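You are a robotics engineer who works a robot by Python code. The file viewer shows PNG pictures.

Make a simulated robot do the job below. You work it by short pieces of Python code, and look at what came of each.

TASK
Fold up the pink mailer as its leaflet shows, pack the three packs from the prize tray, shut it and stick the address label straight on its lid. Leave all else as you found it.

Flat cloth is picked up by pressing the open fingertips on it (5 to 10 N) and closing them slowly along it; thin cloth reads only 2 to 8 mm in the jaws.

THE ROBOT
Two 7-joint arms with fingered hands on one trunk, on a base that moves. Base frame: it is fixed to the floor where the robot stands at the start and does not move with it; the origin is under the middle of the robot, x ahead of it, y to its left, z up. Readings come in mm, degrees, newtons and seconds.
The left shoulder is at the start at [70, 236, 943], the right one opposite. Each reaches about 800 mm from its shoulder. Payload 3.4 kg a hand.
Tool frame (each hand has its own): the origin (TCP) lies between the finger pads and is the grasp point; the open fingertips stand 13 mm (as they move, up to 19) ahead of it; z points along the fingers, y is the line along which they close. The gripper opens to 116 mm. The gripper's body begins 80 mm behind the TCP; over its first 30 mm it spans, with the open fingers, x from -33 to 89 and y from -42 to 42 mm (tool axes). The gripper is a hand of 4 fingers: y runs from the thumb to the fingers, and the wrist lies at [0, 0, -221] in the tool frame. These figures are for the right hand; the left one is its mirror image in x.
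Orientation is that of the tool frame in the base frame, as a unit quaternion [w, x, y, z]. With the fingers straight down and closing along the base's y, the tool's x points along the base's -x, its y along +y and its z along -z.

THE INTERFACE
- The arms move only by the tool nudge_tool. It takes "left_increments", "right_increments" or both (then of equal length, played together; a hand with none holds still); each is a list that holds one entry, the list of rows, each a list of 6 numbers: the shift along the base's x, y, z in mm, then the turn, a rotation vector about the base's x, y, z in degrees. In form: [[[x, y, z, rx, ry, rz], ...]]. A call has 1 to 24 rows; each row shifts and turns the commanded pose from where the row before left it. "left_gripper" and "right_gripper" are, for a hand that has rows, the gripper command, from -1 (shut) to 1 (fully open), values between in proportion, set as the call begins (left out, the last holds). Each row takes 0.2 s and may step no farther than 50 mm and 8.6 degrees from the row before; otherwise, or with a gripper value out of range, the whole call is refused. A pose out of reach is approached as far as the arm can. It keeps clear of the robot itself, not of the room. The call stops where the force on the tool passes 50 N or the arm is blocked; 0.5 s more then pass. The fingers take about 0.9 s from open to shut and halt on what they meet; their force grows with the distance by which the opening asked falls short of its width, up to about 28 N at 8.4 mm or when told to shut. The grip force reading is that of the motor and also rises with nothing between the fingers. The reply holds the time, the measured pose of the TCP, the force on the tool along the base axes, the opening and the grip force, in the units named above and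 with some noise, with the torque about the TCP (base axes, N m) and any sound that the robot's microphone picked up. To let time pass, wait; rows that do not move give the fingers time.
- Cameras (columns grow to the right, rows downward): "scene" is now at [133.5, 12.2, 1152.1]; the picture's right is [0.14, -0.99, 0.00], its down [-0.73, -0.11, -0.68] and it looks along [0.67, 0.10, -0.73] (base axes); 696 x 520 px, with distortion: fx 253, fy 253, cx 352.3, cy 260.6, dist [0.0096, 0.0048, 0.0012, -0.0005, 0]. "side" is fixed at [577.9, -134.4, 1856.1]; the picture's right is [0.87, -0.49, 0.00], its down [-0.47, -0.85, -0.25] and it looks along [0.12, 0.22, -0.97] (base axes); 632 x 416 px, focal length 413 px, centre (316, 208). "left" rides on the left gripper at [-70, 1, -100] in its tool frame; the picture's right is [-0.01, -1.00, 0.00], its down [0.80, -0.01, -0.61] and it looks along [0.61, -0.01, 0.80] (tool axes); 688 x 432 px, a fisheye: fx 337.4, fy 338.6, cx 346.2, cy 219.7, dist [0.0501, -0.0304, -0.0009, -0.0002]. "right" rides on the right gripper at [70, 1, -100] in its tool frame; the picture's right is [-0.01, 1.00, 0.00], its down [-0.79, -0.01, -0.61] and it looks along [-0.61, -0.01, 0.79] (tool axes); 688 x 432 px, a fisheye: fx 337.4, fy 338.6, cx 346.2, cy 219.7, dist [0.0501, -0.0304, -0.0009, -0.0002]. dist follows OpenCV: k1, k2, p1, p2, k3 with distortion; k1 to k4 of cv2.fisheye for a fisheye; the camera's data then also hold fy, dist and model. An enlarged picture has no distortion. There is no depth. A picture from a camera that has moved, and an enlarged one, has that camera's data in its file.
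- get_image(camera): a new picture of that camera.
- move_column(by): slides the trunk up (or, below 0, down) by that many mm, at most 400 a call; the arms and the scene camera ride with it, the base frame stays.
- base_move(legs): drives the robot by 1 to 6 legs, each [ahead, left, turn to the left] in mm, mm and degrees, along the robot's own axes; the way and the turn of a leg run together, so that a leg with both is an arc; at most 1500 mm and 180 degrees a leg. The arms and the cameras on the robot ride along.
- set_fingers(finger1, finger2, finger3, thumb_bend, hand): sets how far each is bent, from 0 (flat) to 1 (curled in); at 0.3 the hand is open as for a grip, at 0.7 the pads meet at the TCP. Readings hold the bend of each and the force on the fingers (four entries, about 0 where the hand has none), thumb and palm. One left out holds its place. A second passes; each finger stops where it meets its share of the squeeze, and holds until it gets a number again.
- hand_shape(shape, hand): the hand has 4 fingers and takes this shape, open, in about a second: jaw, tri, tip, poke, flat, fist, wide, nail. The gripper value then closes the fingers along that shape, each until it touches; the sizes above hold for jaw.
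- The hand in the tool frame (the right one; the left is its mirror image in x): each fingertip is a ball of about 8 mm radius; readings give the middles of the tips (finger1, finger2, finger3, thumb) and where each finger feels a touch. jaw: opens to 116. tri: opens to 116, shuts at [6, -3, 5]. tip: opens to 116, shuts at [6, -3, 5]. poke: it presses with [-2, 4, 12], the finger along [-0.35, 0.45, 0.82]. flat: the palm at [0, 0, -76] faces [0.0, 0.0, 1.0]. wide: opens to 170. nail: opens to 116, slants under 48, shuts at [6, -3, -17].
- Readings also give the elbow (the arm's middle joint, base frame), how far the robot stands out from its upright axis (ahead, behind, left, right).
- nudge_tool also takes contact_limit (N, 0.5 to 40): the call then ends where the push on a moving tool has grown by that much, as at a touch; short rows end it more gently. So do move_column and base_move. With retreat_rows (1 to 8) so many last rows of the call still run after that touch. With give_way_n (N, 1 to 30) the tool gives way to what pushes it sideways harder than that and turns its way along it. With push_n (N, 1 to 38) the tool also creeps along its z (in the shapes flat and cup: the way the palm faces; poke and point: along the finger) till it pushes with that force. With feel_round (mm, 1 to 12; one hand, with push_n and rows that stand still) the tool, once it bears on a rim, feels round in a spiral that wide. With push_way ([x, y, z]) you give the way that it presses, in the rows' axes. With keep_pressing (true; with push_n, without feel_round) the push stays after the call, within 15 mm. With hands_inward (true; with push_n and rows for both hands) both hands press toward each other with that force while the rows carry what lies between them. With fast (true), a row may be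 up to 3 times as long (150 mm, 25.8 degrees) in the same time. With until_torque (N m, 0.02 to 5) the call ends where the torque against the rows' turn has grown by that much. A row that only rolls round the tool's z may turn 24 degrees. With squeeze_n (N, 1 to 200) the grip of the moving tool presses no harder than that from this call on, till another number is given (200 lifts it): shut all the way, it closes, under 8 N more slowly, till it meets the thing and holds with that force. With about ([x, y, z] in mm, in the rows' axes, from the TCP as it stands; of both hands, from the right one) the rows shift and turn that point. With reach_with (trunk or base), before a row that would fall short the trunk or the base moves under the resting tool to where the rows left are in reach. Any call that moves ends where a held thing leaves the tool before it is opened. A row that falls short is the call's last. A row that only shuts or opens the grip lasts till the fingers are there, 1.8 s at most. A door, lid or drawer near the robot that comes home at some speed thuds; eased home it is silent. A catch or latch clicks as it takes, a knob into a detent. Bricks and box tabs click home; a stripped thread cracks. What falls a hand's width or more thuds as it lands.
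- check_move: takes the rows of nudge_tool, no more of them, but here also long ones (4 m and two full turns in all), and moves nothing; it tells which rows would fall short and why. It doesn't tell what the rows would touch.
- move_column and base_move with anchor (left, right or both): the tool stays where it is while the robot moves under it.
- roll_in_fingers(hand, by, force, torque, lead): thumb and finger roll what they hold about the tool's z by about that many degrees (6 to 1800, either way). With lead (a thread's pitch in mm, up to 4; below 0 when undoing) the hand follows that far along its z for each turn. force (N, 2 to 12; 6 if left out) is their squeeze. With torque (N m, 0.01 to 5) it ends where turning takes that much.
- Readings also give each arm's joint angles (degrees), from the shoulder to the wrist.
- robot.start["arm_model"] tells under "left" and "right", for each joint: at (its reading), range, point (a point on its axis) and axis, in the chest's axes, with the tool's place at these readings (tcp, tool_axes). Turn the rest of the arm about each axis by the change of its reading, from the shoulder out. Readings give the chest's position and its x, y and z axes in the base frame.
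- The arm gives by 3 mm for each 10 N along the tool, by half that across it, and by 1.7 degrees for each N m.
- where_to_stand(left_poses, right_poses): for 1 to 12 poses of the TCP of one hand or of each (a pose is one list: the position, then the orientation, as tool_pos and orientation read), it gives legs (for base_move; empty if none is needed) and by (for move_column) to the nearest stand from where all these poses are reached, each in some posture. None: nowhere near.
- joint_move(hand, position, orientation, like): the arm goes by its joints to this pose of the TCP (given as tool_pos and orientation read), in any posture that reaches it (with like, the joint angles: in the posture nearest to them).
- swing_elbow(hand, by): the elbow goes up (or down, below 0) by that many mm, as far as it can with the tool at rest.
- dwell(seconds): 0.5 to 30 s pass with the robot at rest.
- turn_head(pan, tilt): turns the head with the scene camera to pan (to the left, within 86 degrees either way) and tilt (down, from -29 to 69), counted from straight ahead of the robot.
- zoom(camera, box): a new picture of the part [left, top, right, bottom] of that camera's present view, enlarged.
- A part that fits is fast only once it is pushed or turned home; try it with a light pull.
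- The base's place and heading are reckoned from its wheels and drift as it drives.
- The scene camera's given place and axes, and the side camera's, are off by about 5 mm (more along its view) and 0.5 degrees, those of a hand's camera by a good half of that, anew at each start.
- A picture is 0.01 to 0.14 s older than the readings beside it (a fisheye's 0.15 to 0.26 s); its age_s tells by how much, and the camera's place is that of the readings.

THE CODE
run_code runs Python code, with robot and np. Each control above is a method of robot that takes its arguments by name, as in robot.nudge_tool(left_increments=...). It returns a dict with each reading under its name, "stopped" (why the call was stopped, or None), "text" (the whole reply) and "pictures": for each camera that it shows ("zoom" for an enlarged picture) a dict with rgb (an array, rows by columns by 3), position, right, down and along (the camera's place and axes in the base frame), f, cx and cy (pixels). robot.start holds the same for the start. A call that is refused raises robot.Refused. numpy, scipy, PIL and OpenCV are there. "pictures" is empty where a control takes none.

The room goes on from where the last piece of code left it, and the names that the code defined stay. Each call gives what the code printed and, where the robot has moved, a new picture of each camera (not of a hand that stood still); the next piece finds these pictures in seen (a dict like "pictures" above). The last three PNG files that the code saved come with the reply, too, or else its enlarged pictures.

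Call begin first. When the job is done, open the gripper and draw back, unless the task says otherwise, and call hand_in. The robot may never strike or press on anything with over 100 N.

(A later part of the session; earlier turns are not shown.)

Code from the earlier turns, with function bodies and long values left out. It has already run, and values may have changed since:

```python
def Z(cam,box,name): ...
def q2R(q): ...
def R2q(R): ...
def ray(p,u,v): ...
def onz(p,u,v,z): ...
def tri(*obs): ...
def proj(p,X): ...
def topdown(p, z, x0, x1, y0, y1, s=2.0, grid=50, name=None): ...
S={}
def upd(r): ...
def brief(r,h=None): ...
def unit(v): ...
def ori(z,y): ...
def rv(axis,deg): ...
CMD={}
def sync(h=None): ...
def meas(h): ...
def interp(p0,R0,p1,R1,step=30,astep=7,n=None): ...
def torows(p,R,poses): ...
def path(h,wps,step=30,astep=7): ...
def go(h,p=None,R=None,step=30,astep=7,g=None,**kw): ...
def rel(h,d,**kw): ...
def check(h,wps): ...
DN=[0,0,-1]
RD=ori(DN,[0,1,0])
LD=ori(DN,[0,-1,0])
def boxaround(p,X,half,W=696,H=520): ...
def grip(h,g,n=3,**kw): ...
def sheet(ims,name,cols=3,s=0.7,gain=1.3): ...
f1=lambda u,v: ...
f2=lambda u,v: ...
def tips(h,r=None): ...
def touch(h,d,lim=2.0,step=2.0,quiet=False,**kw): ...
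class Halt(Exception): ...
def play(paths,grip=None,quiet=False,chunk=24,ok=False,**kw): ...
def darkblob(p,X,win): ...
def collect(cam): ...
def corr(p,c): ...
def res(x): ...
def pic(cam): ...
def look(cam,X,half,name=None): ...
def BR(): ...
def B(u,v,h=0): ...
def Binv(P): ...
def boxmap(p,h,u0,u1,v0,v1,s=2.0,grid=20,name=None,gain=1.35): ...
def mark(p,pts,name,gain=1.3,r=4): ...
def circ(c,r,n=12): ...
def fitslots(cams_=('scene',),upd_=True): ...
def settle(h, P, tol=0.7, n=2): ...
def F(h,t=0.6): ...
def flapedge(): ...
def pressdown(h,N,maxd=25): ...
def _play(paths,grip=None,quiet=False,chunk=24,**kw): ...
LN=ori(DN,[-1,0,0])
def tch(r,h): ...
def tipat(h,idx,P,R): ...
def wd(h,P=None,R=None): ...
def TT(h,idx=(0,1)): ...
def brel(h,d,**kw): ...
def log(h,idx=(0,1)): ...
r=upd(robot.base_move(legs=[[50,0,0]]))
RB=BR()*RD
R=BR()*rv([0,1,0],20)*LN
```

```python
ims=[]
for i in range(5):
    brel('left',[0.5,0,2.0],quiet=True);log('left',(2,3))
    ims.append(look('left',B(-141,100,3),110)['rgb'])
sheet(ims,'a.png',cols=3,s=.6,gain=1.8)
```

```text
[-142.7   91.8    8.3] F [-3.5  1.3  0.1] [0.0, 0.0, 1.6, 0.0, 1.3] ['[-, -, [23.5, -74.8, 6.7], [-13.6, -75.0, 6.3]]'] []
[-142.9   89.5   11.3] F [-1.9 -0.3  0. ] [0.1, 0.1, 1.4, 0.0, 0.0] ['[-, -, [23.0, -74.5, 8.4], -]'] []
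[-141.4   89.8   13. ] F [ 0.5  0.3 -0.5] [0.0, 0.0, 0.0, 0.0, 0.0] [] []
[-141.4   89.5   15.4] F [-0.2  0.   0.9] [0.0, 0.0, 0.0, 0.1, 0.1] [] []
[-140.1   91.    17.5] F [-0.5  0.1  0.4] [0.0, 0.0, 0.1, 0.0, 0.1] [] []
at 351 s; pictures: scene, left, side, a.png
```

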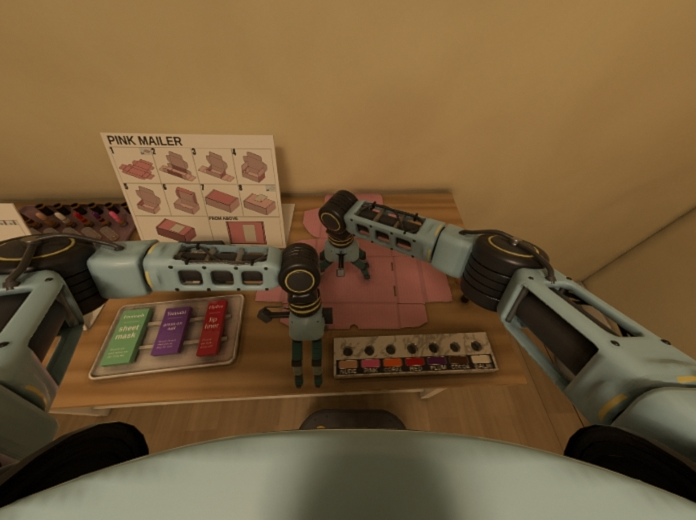

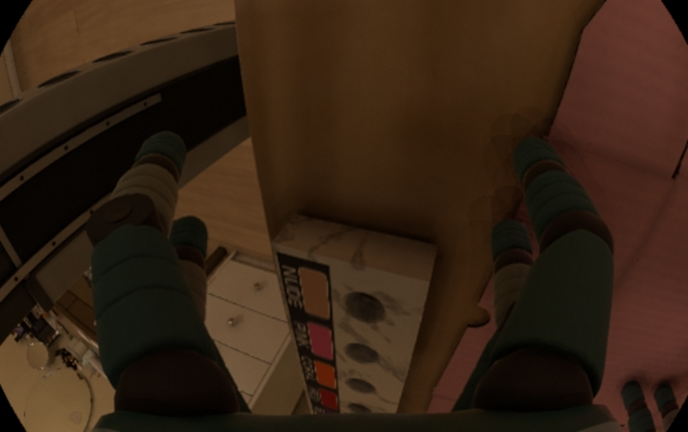

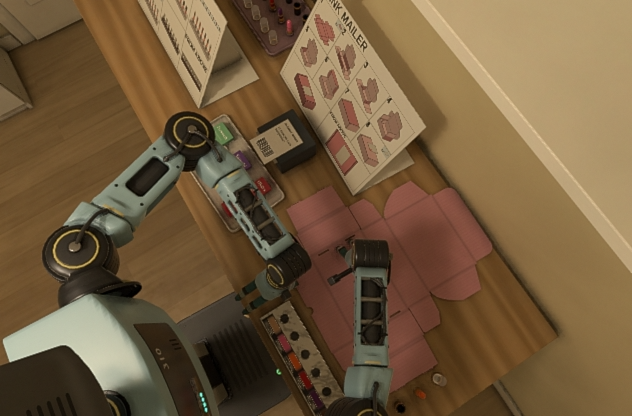

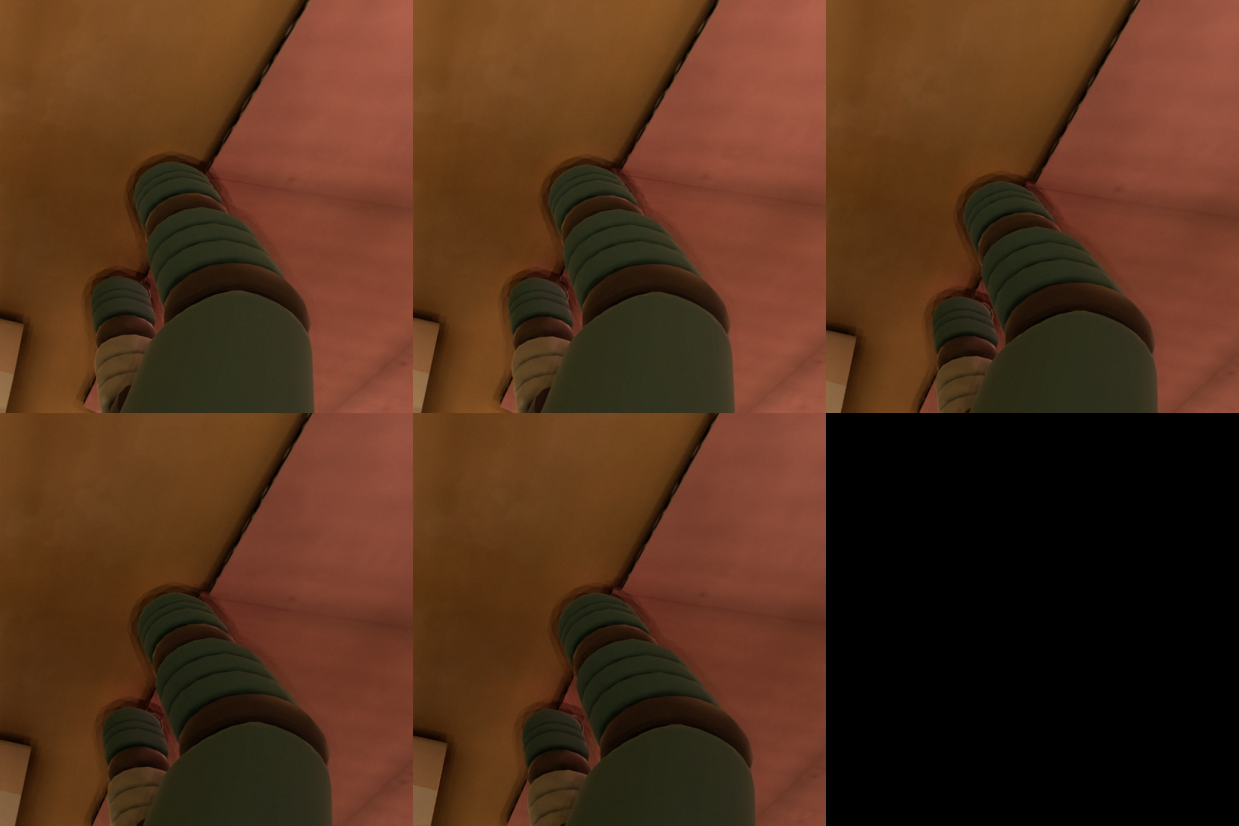

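```python
fitslots(('right','right')); F('right')
R=BR()*rv([0,1,0],20)*LN
go('left',tipat('left',[2,3],B(-156,92,16),R),R,quiet=True,step=8)
pressdown('left',2.5); log('left',(2,3))
r=brel('left',[12,0,0],step=1.5,contact_limit=3,quiet=True); log('left',(2,3))
def arc_rows(L,th0,th1,n,extra=0):
    th=np.radians(np.linspace(th0,th1,n+1)); return [np.array([L*(np.cos(th[0])-np.cos(t))+extra*(i+1)/n,0,L*(np.sin(t)-np.sin(th[0]))]) for i,t in enumerate(th[1:])]
p0_,R0_=CMD['left']
U=BR().apply([1,0,0])
ps=[(p0_+BR().apply([1,0,-.5]),R0_)]*2+[(p0_+BR().apply(d+[1,0,0]),R0_) for d in arc_rows(68,0,18,10,extra=3)]
r=play({'left':ps},push_n=6,push_way=[float(a) for a in U]); log('left',(2,3))
z=look('left',B(-141,100,3),140,'a.png')
```

```text
few slots 0
right [719.1 -83.8 813. ] F [0.8, 0.1, 4.6] w 115.7 ff [1.3, 0.9, 1.8, 0.1, 1.5, 0.1]
  [stop] {'left': ([475.9, -23.8, 834.2], [0.6, 0.8, 1.9])} stopped in row 7 (left hand): the force on the tool changed by as much as was asked; the c
left [475.5 -24.4 835.6] F [0.2, 0.3, 2.4] w 116.0 ff [0.0, 0.1, 0.1, 0.1, 2.5, 0.0]
[-160.    91.3    9.4] F [0.2 0.3 2.4] [0.0, 0.1, 0.1, 0.1, 2.5] ['[-, -, -, [-17.2, -73.2, 10.1]]'] []
[-147.9   91.4    8.6] F [ 0.5  1.  -0.3] [0.1, 0.1, 0.0, 0.0, 0.0] [] []
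L p=[513.3 -23.3 856.2] z=[-0.35, -0.01, -0.94] y=[-0.94, -0.01, 0.35] F=[0.2, 0.0, 0.2] w=114.3 g=0.1 ff=[0.0, 0.0, 0.1, 0.0, 0.0, 0.0]
right_touch: [-, [-18.2, 66.1, 11.7], [-19.1, -65.9, 12.1], -]
[-122.1   91.8   29.3] F [ 0.2 -0.   0.2] [0.0, 0.0, 0.1, 0.0, 0.0] [] []
at 361 s; pictures: scene, left, side, a.png
```

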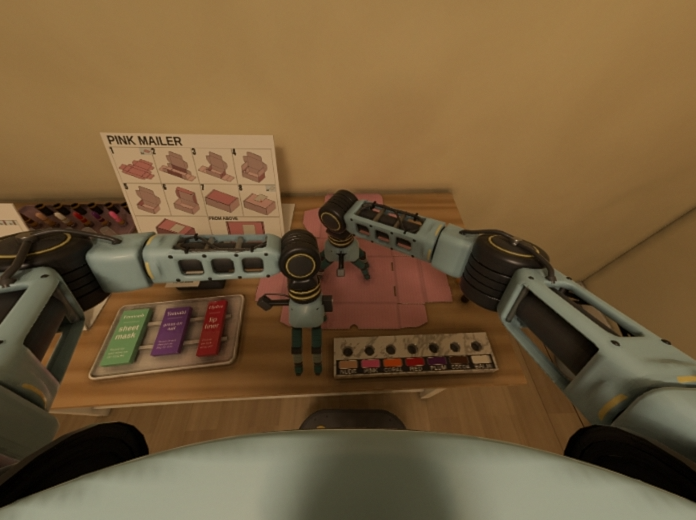

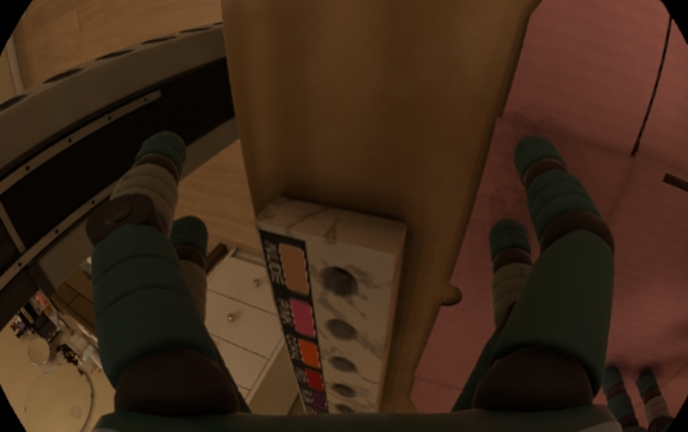

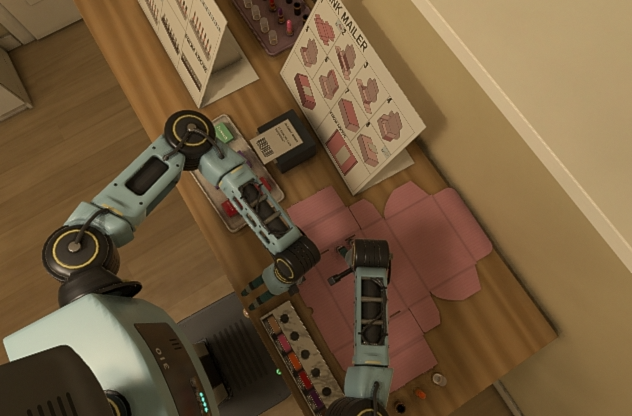

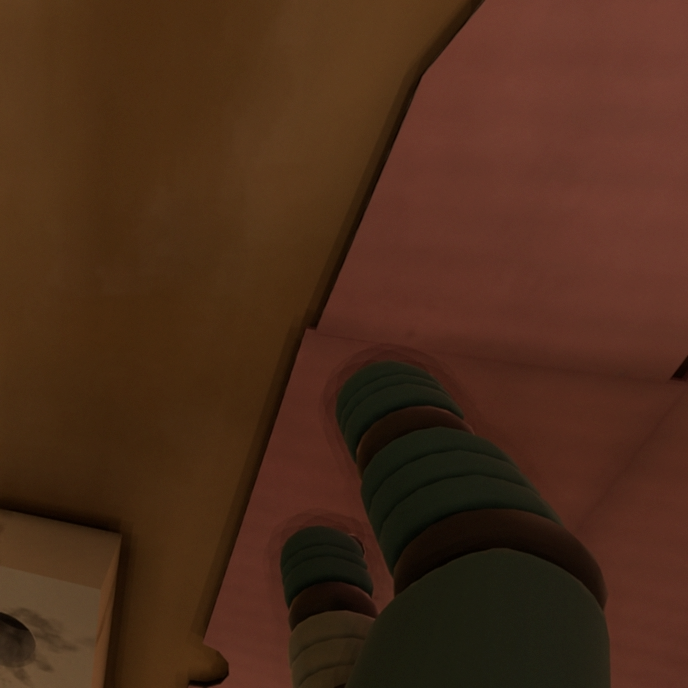

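```python
def hold(h,N=20):
    r=play({h:[CMD[h]]*6},push_n=N,keep_pressing=True,quiet=True); F(h)
def softdown(h,N=2.5,maxd=12,stp=1.0):
    d=0
    while d<maxd:
        r=play({h:[(CMD[h][0]-[0,0,stp],CMD[h][1])]*3},quiet=True); d+=stp
        if r[h+'_ft_force'][2]>N: return True
    return False
def softpush(h,dirv,N=3.5,maxd=20,stp=1.5,idx=(2,3),keepz=2.5):
    d=0; dirv=unit(dirv)
    while d<maxd:
        fz=S[h+'_ft_force'][2]
        dz=float(np.clip((fz-keepz)*0.25,-0.5,0.5)) if keepz else 0
        r=play({h:[(CMD[h][0]+dirv*stp+[0,0,dz],CMD[h][1])]*3},quiet=True); d+=stp
        if -np.dot(r[h+'_ft_force'],dirv)>N: log(h,idx); return True
    log(h,idx); return False
go('left',tipat('left',[2,3],B(-156,92,25),R),R,quiet=True,step=8)
go('left',tipat('left',[2,3],B(-154,92,12),R),R,quiet=True,step=8)
hold('right',20)
softdown('left'); log('left',(2,3))
softpush('left',U,4); F('right')
```

```text
right [718.6 -83.5 813.2] F [-0.7, -1.7, 19.9] w 116.2 ff [3.9, 5.6, 5.3, 0.0, 4.9, 0.0]
[-152.2   91.7    8.3] F [-1.4  2.2  7.1] [0.1, 0.0, 6.4, 0.0, 0.0] ['[-, -, [19.0, -73.9, 9.8], -]'] []
[-142.    92.6    8.4] F [-5.1  1.4  5.7] [0.0, 0.0, 5.3, 0.1, 2.5] ['[-, -, [19.8, -72.5, 8.6], [-16.1, -72.7, 8.4]]'] []
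right [718.4 -83.  813.2] F [0.9, 0.1, 19.3] w 115.3 ff [4.2, 4.7, 4.3, 0.0, 6.1, 0.0]
at 384 s; pictures: scene, left, side
```

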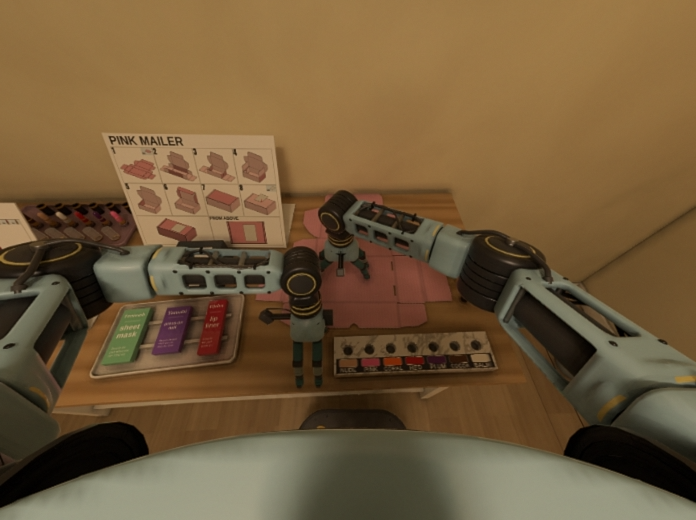

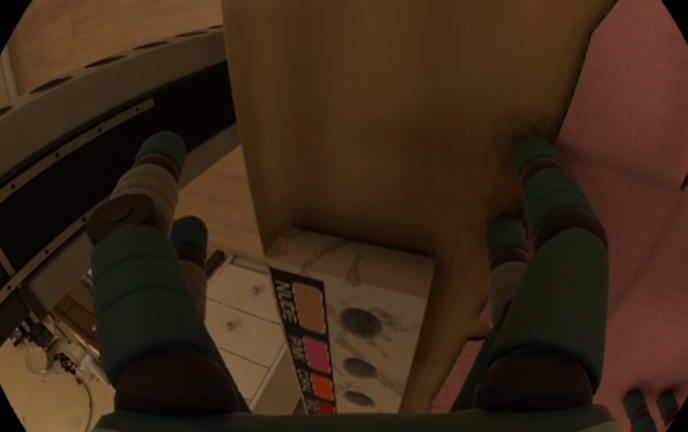

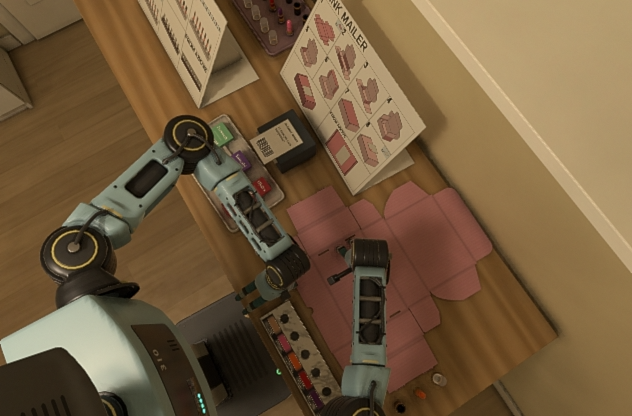

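```python
p0_,R0_=CMD['left']
ps=[(p0_+BR().apply([1.2,0,0]),R0_),(p0_+BR().apply([2.4,0,0.3]),R0_)]+[(p0_+BR().apply(d+[2.4,0,.3]),R0_) for d in arc_rows(68,0,11,6,extra=2)]
r=play({'left':ps},quiet=True); log('left',(2,3)); F('right')
z=look('left',B(-141,100,3),140,'a.png')
z=look('scene',B(-141,20,3),58,'b.png')
```

```text
[-131.9   91.6   22.1] F [ 0.2  0.1 -0.2] [0.0, 0.0, 0.0, 0.0, 0.0] [] []
right [718.9 -83.2 813.3] F [0.5, -1.2, 19.1] w 115.9 ff [4.3, 4.1, 4.9, 0.0, 5.5, 0.1]
at 387 s; pictures: scene, left, side, a.png, b.png
```

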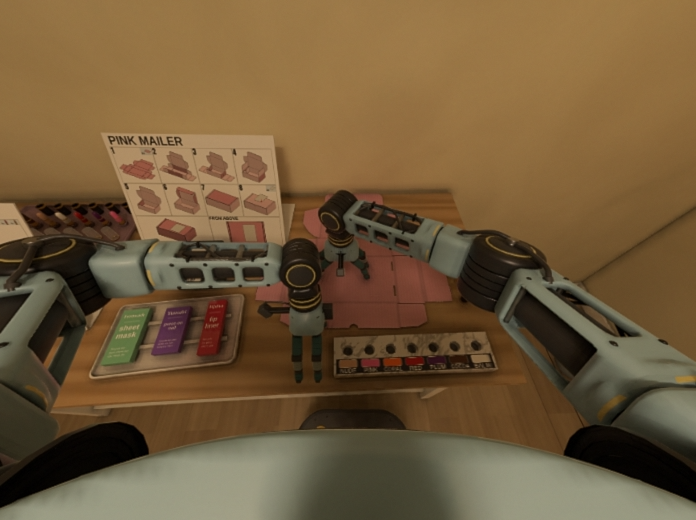

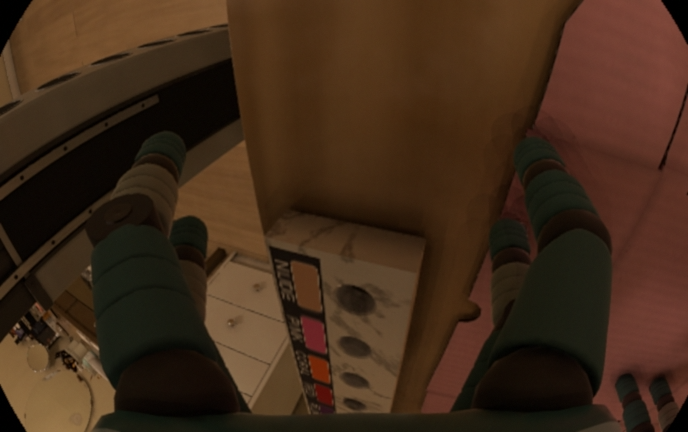

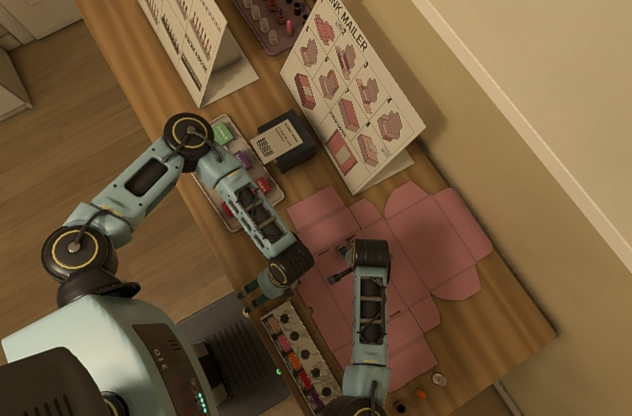

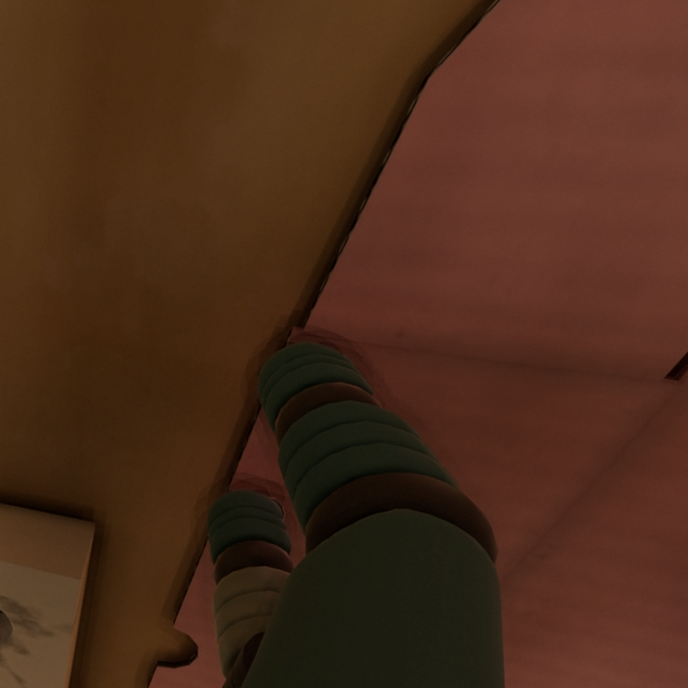

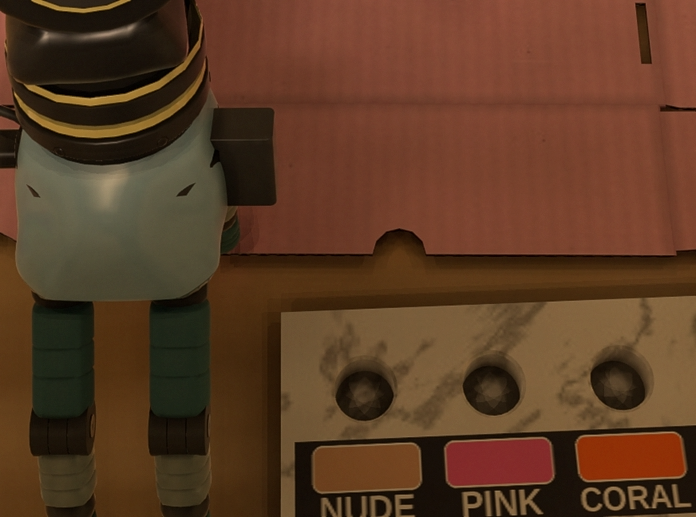

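```python
R=BR()*rv([0,1,0],12)*LN
go('left',tipat('left',[2,3],B(-156,92,22),R),R,quiet=True,step=8)
go('left',tipat('left',[2,3],B(-153,92,11),R),R,quiet=True,step=8)
hold('right',26)
softdown('left',4); log('left',(2,3))
softpush('left',U,9,keepz=6,stp=1.2); F('right')
for i in range(4):
    brel('left',[0.5,0,1.5],quiet=True);log('left',(2,3))
z=look('left',B(-141,100,3),140,'a.png')
```

```text
right [719.1 -83.1 812.9] F [-1.0, -1.5, 26.5] w 114.5 ff [7.7, 4.6, 8.3, 0.1, 4.7, 0.0]
[-152.9   92.9    7.7] F [-0.7  0.2  7.4] [0.1, 0.1, 4.9, 0.0, 1.4] ['[-, -, [19.5, -71.5, 10.7], [-19.1, -66.9, 11.5]]'] []
[-142.8   91.7    7.3] F [-11.6   1.4   6.1] [0.0, 0.0, 6.8, 0.1, 7.5] ['[-, -, [22.4, -71.5, 8.2], [-14.8, -71.6, 9.6]]'] []
right [718.1 -83.  814.1] F [3.0, -0.5, 25.6] w 115.6 ff [6.3, 5.6, 6.6, 0.0, 6.8, 0.0]
[-141.7   91.7    7.4] F [-12.3  -0.4   3.2] [0.1, 0.1, 9.2, 0.0, 4.9] ['[-, -, [20.9, -71.7, 7.2], [-13.5, -72.8, 8.2]]'] []
[-141.5   92.5    9.3] F [-11.9  -0.    2.4] [0.0, 0.1, 8.9, 0.0, 4.8] ['[-, -, [20.3, -72.2, 8.0], [-14.0, -72.1, 7.8]]'] []
[-142.5   92.2    8.7] F [-12.9   0.9   0.5] [0.1, 0.0, 6.0, 0.1, 6.6] ['[-, -, [22.9, -73.5, 8.3], [-14.0, -72.6, 8.1]]'] []
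[-141.6   93.    10.6] F [-12.2   1.2  -0.7] [0.0, 0.0, 7.4, 0.0, 5.0] ['[-, -, [23.1, -71.8, 8.0], [-14.0, -73.1, 7.6]]'] []
at 414 s; pictures: scene, left, side, a.png
```

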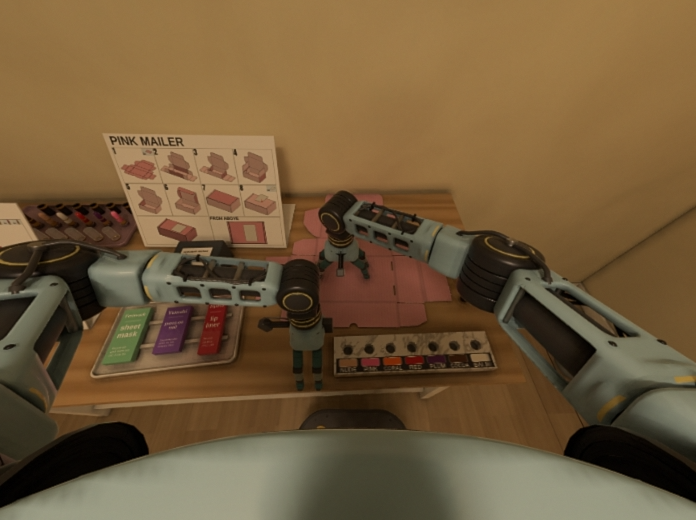

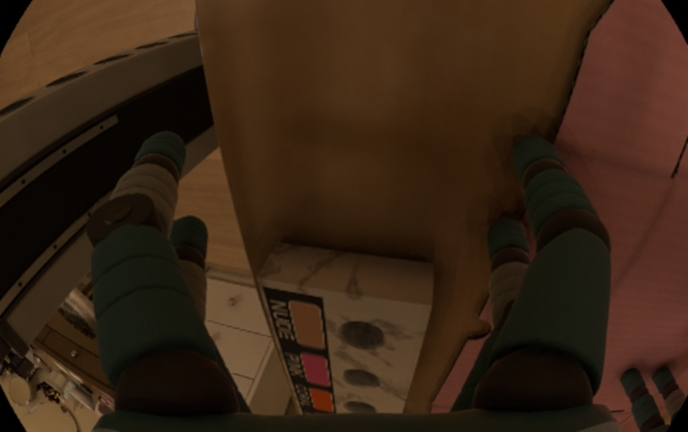

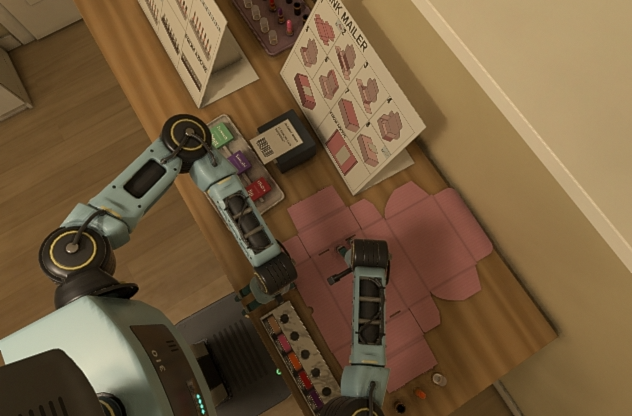

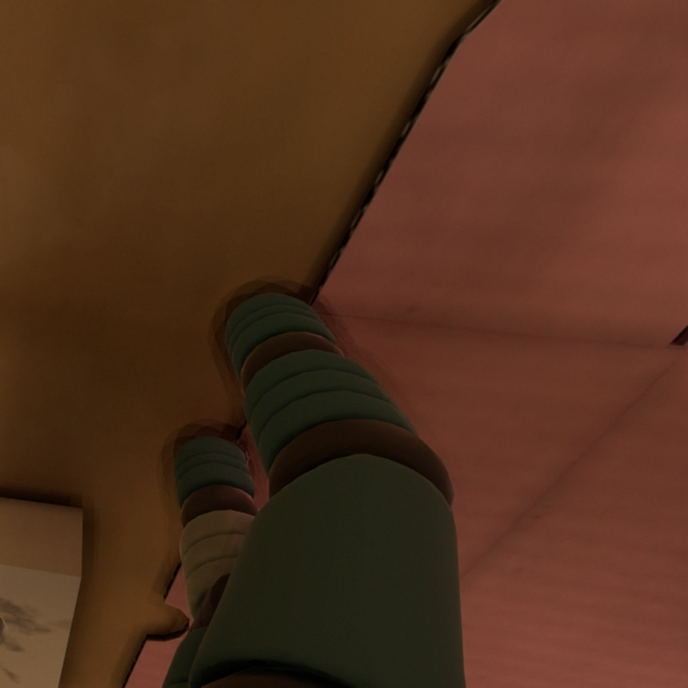

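```python
def ridearc(h,D,L,h0,hmax,idx=(2,3),P=10,dh=2.5,verbose=True):
    # D: unit horizontal vector toward the hinge; edge height now h0
    hh=h0
    while hh<hmax:
        h1=hh+dh; du=np.sqrt(L*L-hh*hh)-np.sqrt(L*L-h1*h1)
        f=-np.dot(S[h+'_ft_force'],D)
        du+=float(np.clip((P-f)*0.2,-0.6,0.8))
        play({h:[(CMD[h][0]+D*du+[0,0,dh],CMD[h][1])]*2},quiet=True); hh=h1
        if verbose: log(h,idx)
        if np.linalg.norm(S[h+'_ft_force'])<1.2 and max(S[h+'_finger forces'])<0.4: print('lost'); return False
    return True
ridearc('left',U,68,2,20)
z=look('left',B(-141,100,3),140,'a.png')
z=look('scene',B(-141,-40,3),90,'b.png')
```

```text
[-140.8   93.1   12.4] F [-12.6   1.1  -1.1] [0.0, 0.1, 6.4, 0.0, 5.2] ['[-, -, [23.2, -73.3, 8.0], [-14.8, -73.6, 7.8]]'] []
[-141.5   93.7   13.5] F [-9.7 -0.7 -0.1] [0.0, 0.0, 6.2, 0.0, 4.0] ['[-, -, [22.6, -73.9, 8.0], [-14.5, -73.4, 9.2]]'] []
[-139.9   93.3   16.2] F [-11.4   1.   -1. ] [0.1, 0.0, 7.1, 0.0, 3.8] ['[-, -, [22.9, -72.5, 8.4], [-14.7, -74.2, 9.0]]'] []
[-140.2   92.4   19.3] F [-10.9   1.4  -0.7] [0.1, 0.0, 7.4, 0.0, 3.2] ['[-, -, [22.7, -73.1, 9.0], [-14.2, -74.0, 9.1]]'] []
[-139.9   93.3   22.2] F [-11.1   1.    0.1] [0.0, 0.1, 7.1, 0.0, 3.0] ['[-, -, [23.1, -73.0, 8.2], [-13.9, -74.4, 9.5]]'] []
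[-138.8   92.6   24.1] F [-10.    1.3  -1.6] [0.1, 0.1, 6.9, 0.0, 2.5] ['[-, -, [22.1, -73.8, 9.7], [-15.1, -74.2, 10.6]]'] []
[-138.7   92.6   27.3] F [-8.8  1.4 -0.7] [0.0, 0.0, 6.3, 0.1, 2.2] ['[-, -, [21.9, -72.7, 10.0], [-15.7, -73.9, 9.6]]'] []
[-130.7   93.    30.7] F [-0.2  0.1  0.2] [0.0, 0.0, 0.1, 0.0, 0.0] [] []
lost
at 421 s; pictures: scene, left, side, a.png, b.png
```

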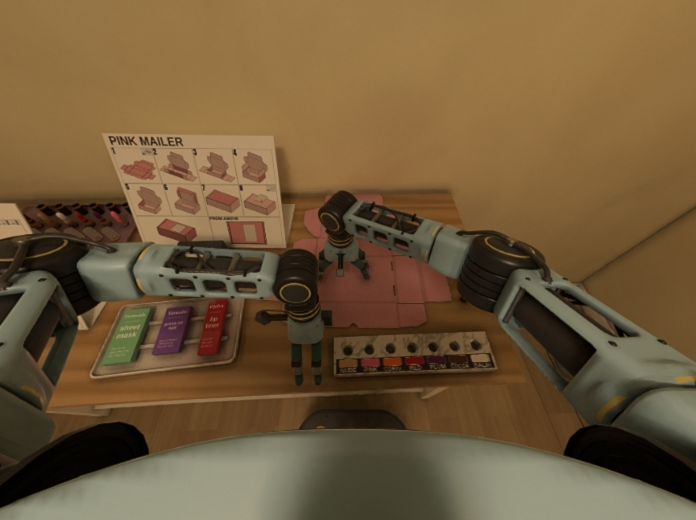

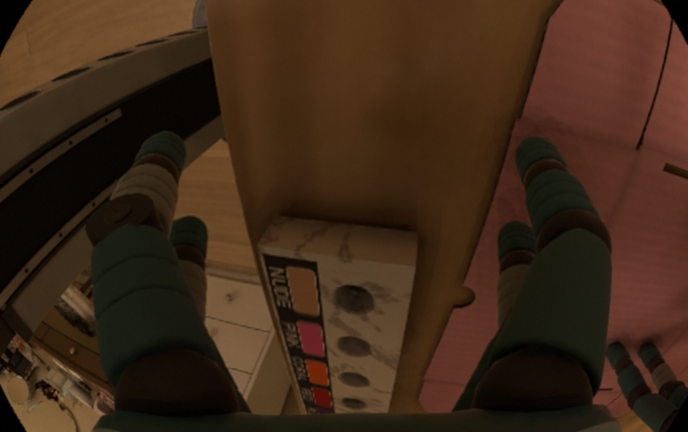

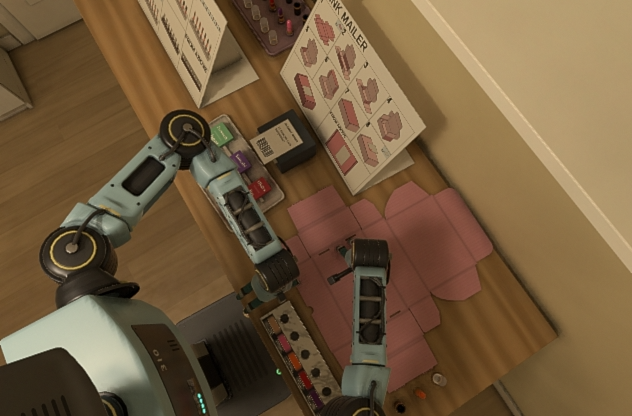

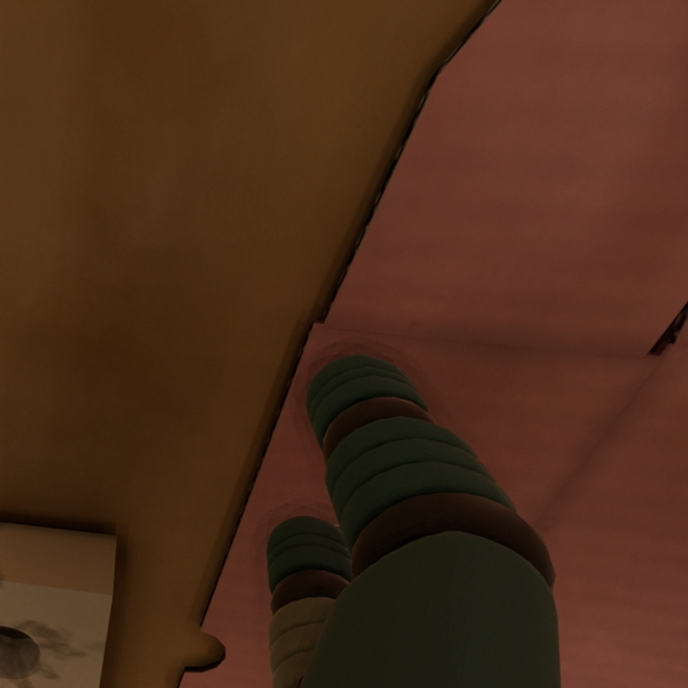

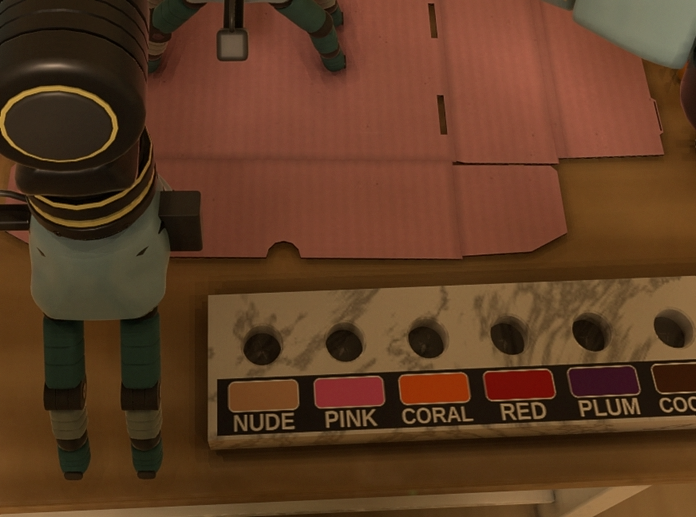

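```python
def nailR(D,tilt,side):
    # side=-1: thumb+finger3 face D ; side=+1: finger1+2 face D ; tilt>0 leans the hand over the board
    D=unit(D); R0=ori(DN,side*D); ax=np.cross([0,0,1],D)
    return rv(ax,tilt)*R0
def ride2(h,D,L,side,hmax,P=13,tilt0=12,tilt1=-8,hturn=24,dh=2.0,h0=-4.5,verbose=True):
    idx=(2,3) if side<0 else (0,1)
    c=np.array([0,74*side,8.]); hh=h0; Pc=CMD[h][0]+CMD[h][1].apply(c)
    while hh<hmax:
        h1=hh+dh; a,b=max(hh,0),max(h1,0); du=np.sqrt(L*L-a*a)-np.sqrt(L*L-b*b)
        f=-np.dot(S[h+'_ft_force'],D)
        du+=float(np.clip((P-f)*0.2,-0.8,0.8))
        Pc=Pc+D*du+[0,0,dh]; hh=h1
        R=nailR(D,tilt0+(tilt1-tilt0)*np.clip(hh/hturn,0,1),side)
        play({h:[(Pc-R.apply(c),R)]*2},quiet=True)
        if verbose: print(round(hh),end=' '); log(h,idx)
        if np.linalg.norm(S[h+'_ft_force'])<1.2 and max(S[h+'_finger forces'])<0.4: print('lost'); return False
    return True
R=nailR(U,12,-1); print(R.as_matrix().round(2))
go('left',tipat('left',[2,3],B(-156,92,30),R),R,quiet=True,step=8)
rel('right',[0,0,20],step=5,quiet=True); go('right',B(0,-20,110),quiet=True)
fitslots(('right','right','scene'))
U=BR().apply([1,0,0]); RB=BR()*RD; R=nailR(U,12,-1)
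go('right',B(42,20,19),RB,quiet=True); hold('right',28)
go('left',tipat('left',[2,3],B(-157,92,11),R),R,quiet=True,step=8)
softdown('left',4); log('left',(2,3))
softpush('left',U,10,keepz=6,stp=1.2)
ride2('left',U,68,-1,26)
z=look('left',B(-141,100,20),140,'a.png')
```

```text
[[ 0.  -1.  -0.2]
 [-1.  -0.  -0. ]
 [ 0.   0.2 -1. ]]
slots 5 c [ 701.2 -115.1] yaw -0.58 err 1.4
right [742.2 -97.4 812.9] F [-4.8, -4.5, 27.8] w 115.2 ff [5.8, 8.4, 5.2, 0.0, 8.1, 0.0]
[-156.    93.1    6.7] F [-1.2  0.7  4.1] [0.1, 0.0, 3.0, 0.0, 1.2] ['[-, -, [19.1, -70.8, 10.5], [-18.7, -68.1, 12.0]]'] []
[-146.4   93.8    7. ] F [-12.6   0.5   6.9] [0.0, 0.0, 9.3, 0.0, 5.7] ['[-, -, [21.1, -71.3, 8.1], [-14.6, -72.3, 8.3]]'] []
-2 [-146.5   93.7    7.6] F [-11.1   0.4   3.5] [0.1, 0.0, 7.3, 0.0, 6.2] ['[-, -, [20.7, -71.7, 7.6], [-12.9, -73.1, 8.1]]'] []
0 [-147.1   93.6    7.8] F [-11.1   1.7   0.6] [0.0, 0.1, 5.5, 0.0, 6.2] ['[-, -, [23.4, -72.4, 7.7], [-14.7, -72.7, 7.9]]'] []
2 [-146.1   93.9   12.3] F [-10.5   1.6   0.6] [0.0, 0.1, 5.7, 0.0, 4.6] ['[-, -, [23.1, -72.9, 7.9], [-14.1, -74.5, 7.6]]'] []
4 [-146.6   94.2   13.4] F [-11.6   1.3   0. ] [0.1, 0.0, 4.7, 0.0, 6.4] ['[-, -, [23.6, -73.5, 8.2], [-13.8, -74.0, 8.2]]'] []
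6 [-145.6   94.1   15.1] F [-10.3   2.5   0.2] [0.0, 0.0, 6.6, 0.0, 4.3] ['[-, -, [21.9, -73.6, 9.5], [-15.5, -73.2, 8.5]]'] []
8 [-144.3   94.5   14.8] F [-10.3  -0.8  -0.8] [0.1, 0.0, 4.9, 0.0, 5.1] ['[-, -, [19.9, -73.4, 9.1], [-15.8, -74.0, 8.9]]'] []
10 [-144.5   94.4   15.2] F [-12.4   1.8   0.7] [0.0, 0.0, 7.6, 0.0, 4.3] ['[-, -, [21.2, -73.4, 9.8], [-16.8, -73.8, 10.7]]'] []
12 [-144.7   94.    18. ] F [-8.5  3.2 -0.7] [0.0, 0.1, 8.1, 0.0, 0.4] ['[-, -, [20.9, -70.7, 10.7], [-19.6, -70.7, 10.9]]'] []
14 [-144.7   93.9   20.2] F [-12.3   2.7  -0.4] [0.0, 0.0, 12.0, 0.0, 0.1] ['[-, -, [20.4, -71.2, 11.1], -]'] []
16 [-135.    93.5   24.2] F [-1.   0.5 -0.5] [0.1, 0.1, 0.0, 0.0, 0.0] [] []
18 [-136.5   93.3   25.5] F [-0.8  0.3  0.7] [0.0, 0.0, 0.0, 0.0, 0.0] [] []
lost
at 461 s; pictures: scene, right, left, side, a.png
```

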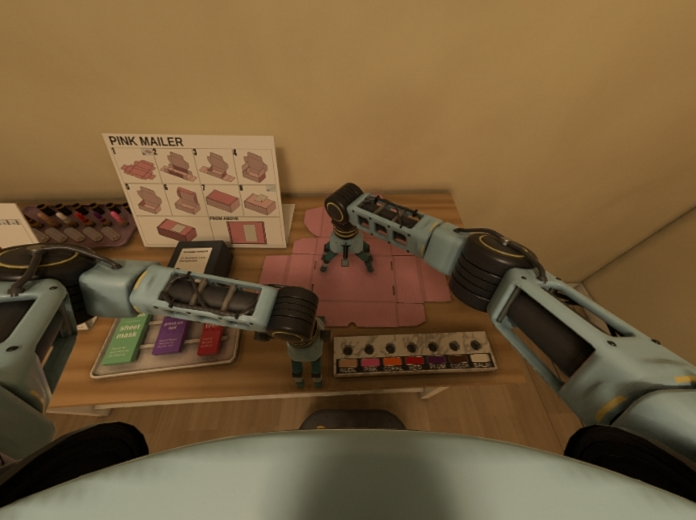

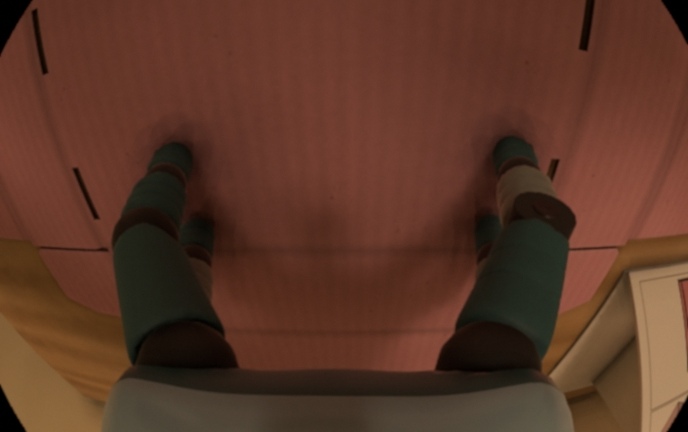

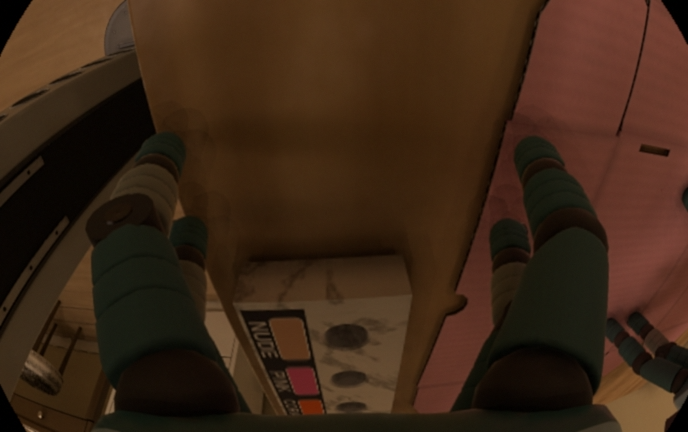

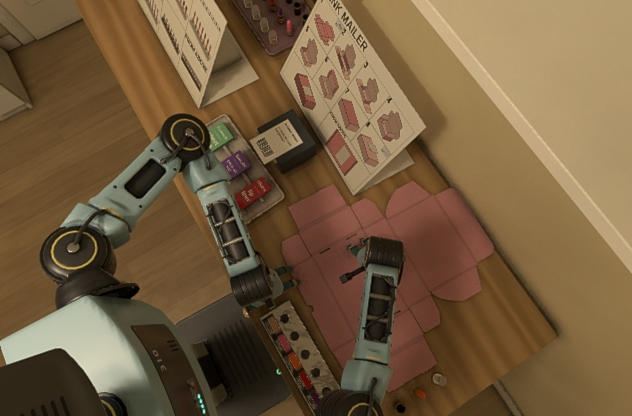

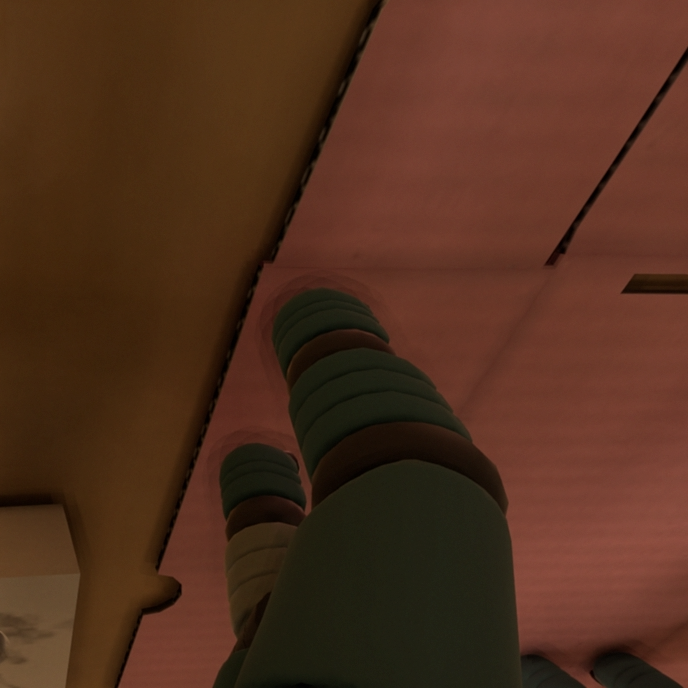

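```python
rel('left',[0,0,50],quiet=True)
Rv=rv([0,-1,0],30)*LD
print(wd('left',[580,40,880],Rv))
play({'left':path('left',[([560,40,900],ori(DN,[-1,-1,0])),([590,30,890],Rv)])},quiet=True)
z=look('left',B(-141,100,3),90,'a.png')
pts=[B(-141,113,0),B(-141,113,3),B(-141,113,10),B(-141,60,0),B(-141,60,3),B(-141,60,10),B(-73,113,3)]
mark(z,pts,'a.png',gain=1.8)
z2_=look('scene',B(-141,20,3),58); mark(z2_,pts,'b.png');
```

```text
240.8545424692699
at 466 s; pictures: scene, left, side, a.png, b.png
```

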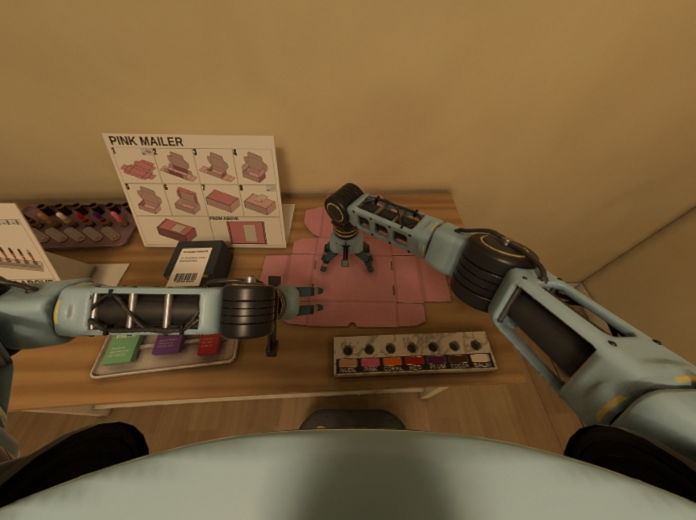

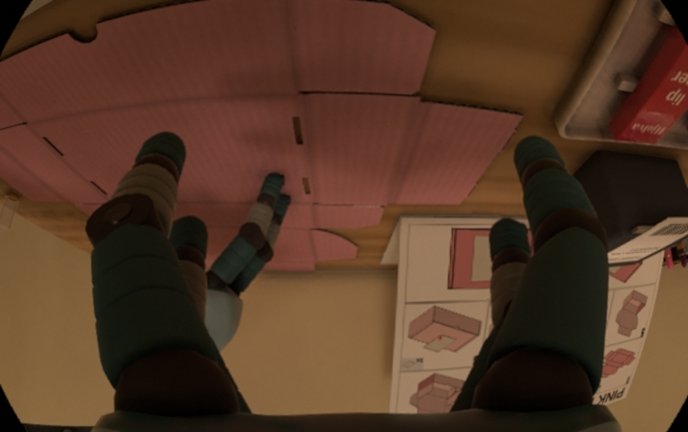

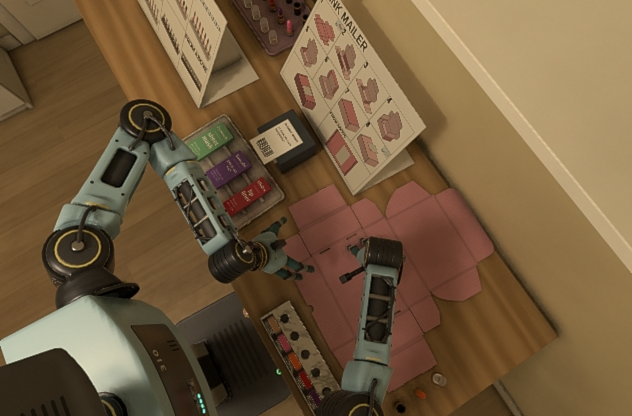

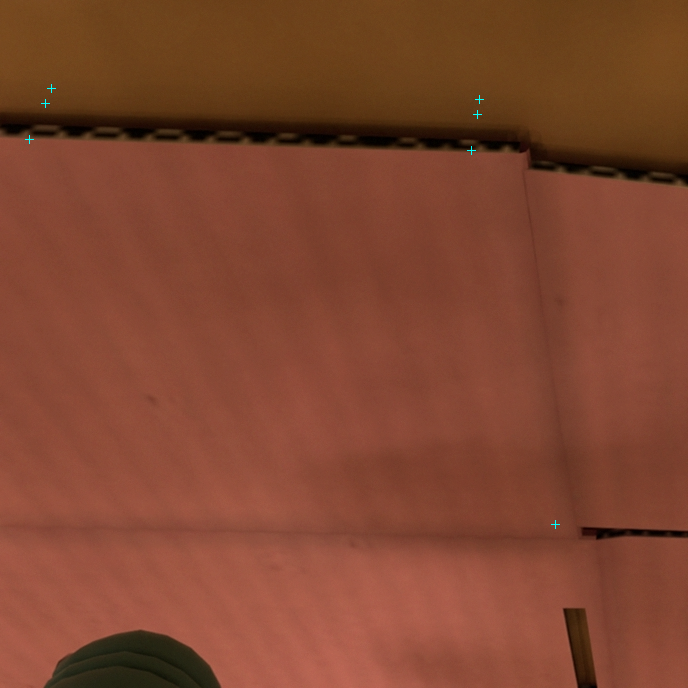

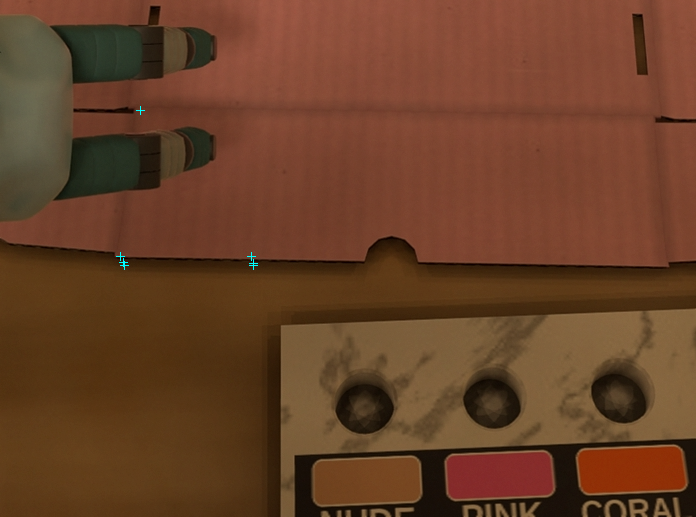

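```python
fitslots(('left','left','scene'))
U=BR().apply([1,0,0]); R=nailR(U,10,-1)
play({'left':path('left',[([560,40,900],ori(DN,[-1,-1,0])),(tipat('left',[2,3],B(-160,92,60),R),R),tipat('left',[2,3],B(-157,92,11),R)],step=20)},quiet=True)
F('right')
softdown('left',4); log('left',(2,3))
softpush('left',U,9,keepz=5,stp=1.2)
ride2('left',U,68,-1,26,tilt0=10,h0=-1)
z=look('left',B(-141,100,20),140,'a.png')
```

```text
slots 5 c [ 705.1 -112.2] yaw -1.58 err 1.7
right [744.7 -95.1 813.6] F [0.1, -1.6, 26.9] w 115.3 ff [6.0, 7.3, 7.8, 0.0, 5.9, 0.0]
[-155.6   91.6    6.4] F [-0.1  1.4  6.1] [0.0, 0.0, 2.5, 0.0, 3.1] ['[-, -, [19.0, -69.0, 10.9], [-19.0, -68.9, 10.7]]'] []
[-150.6   93.3    7. ] F [-9.6 -0.6  5.9] [0.1, 0.0, 8.1, 0.0, 5.4] ['[-, -, [17.3, -72.3, 9.9], [-16.3, -70.5, 7.8]]'] []
1 [-150.4   93.5    7.6] F [-8.9 -0.4  1.6] [0.0, 0.1, 3.8, 0.0, 6.7] ['[-, -, [13.7, -72.0, 8.4], [-15.6, -71.4, 8.8]]'] []
3 [-149.2   93.5    8.2] F [-11.3   0.8   0.5] [0.1, 0.1, 3.3, 0.0, 7.6] ['[-, -, [13.2, -73.4, 8.5], [-16.2, -72.8, 8.0]]'] []
5 [-149.4   93.6    9.8] F [-11.    1.7   0.1] [0.1, 0.0, 3.8, 0.0, 7.0] ['[-, -, [21.8, -72.5, 8.5], [-16.0, -73.3, 8.3]]'] []
7 [-149.1   93.8   12.1] F [-11.8   0.9   0.4] [0.0, 0.0, 3.3, 0.0, 8.5] ['[-, -, [21.7, -72.6, 8.1], [-16.5, -73.8, 9.6]]'] []
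9 [-149.5   92.9   13.5] F [-12.7   1.9  -0.3] [0.0, 0.1, 4.3, 0.0, 7.5] ['[-, -, [19.4, -72.1, 9.9], [-15.7, -72.5, 9.9]]'] []
11 [-148.5   92.8   14.8] F [-13.3   1.   -0.4] [0.0, 0.0, 4.3, 0.0, 9.2] ['[-, -, [20.2, -73.2, 10.0], [-15.7, -73.3, 9.8]]'] []
13 [-149.3   93.7   16.3] F [-14.1   0.9   0.1] [0.0, 0.0, 4.0, 0.0, 9.2] ['[-, -, [20.7, -73.8, 9.7], [-16.5, -73.8, 10.0]]'] []
15 [-142.5   93.    20.5] F [-6.7  0.8 -0.5] [0.0, 0.1, 6.2, 0.0, 0.0] ['[-, -, [19.3, -71.8, 10.6], -]'] []
17 [-146.7   93.1   20.7] F [-7.7  1.6 -1.6] [0.1, 0.0, 7.4, 0.0, 0.1] ['[-, -, [18.6, -71.1, 11.2], -]'] []
19 [-147.3   93.2   23.4] F [-10.6   2.5   0. ] [0.1, 0.0, 10.8, 0.1, 0.1] ['[-, -, [19.6, -70.3, 12.1], -]'] []
21 [-133.5   92.5   29.7] F [-0.4 -0.4 -0.8] [0.0, 0.1, 0.0, 0.0, 0.1] [] []
lost
at 498 s; pictures: scene, left, side, a.png
```

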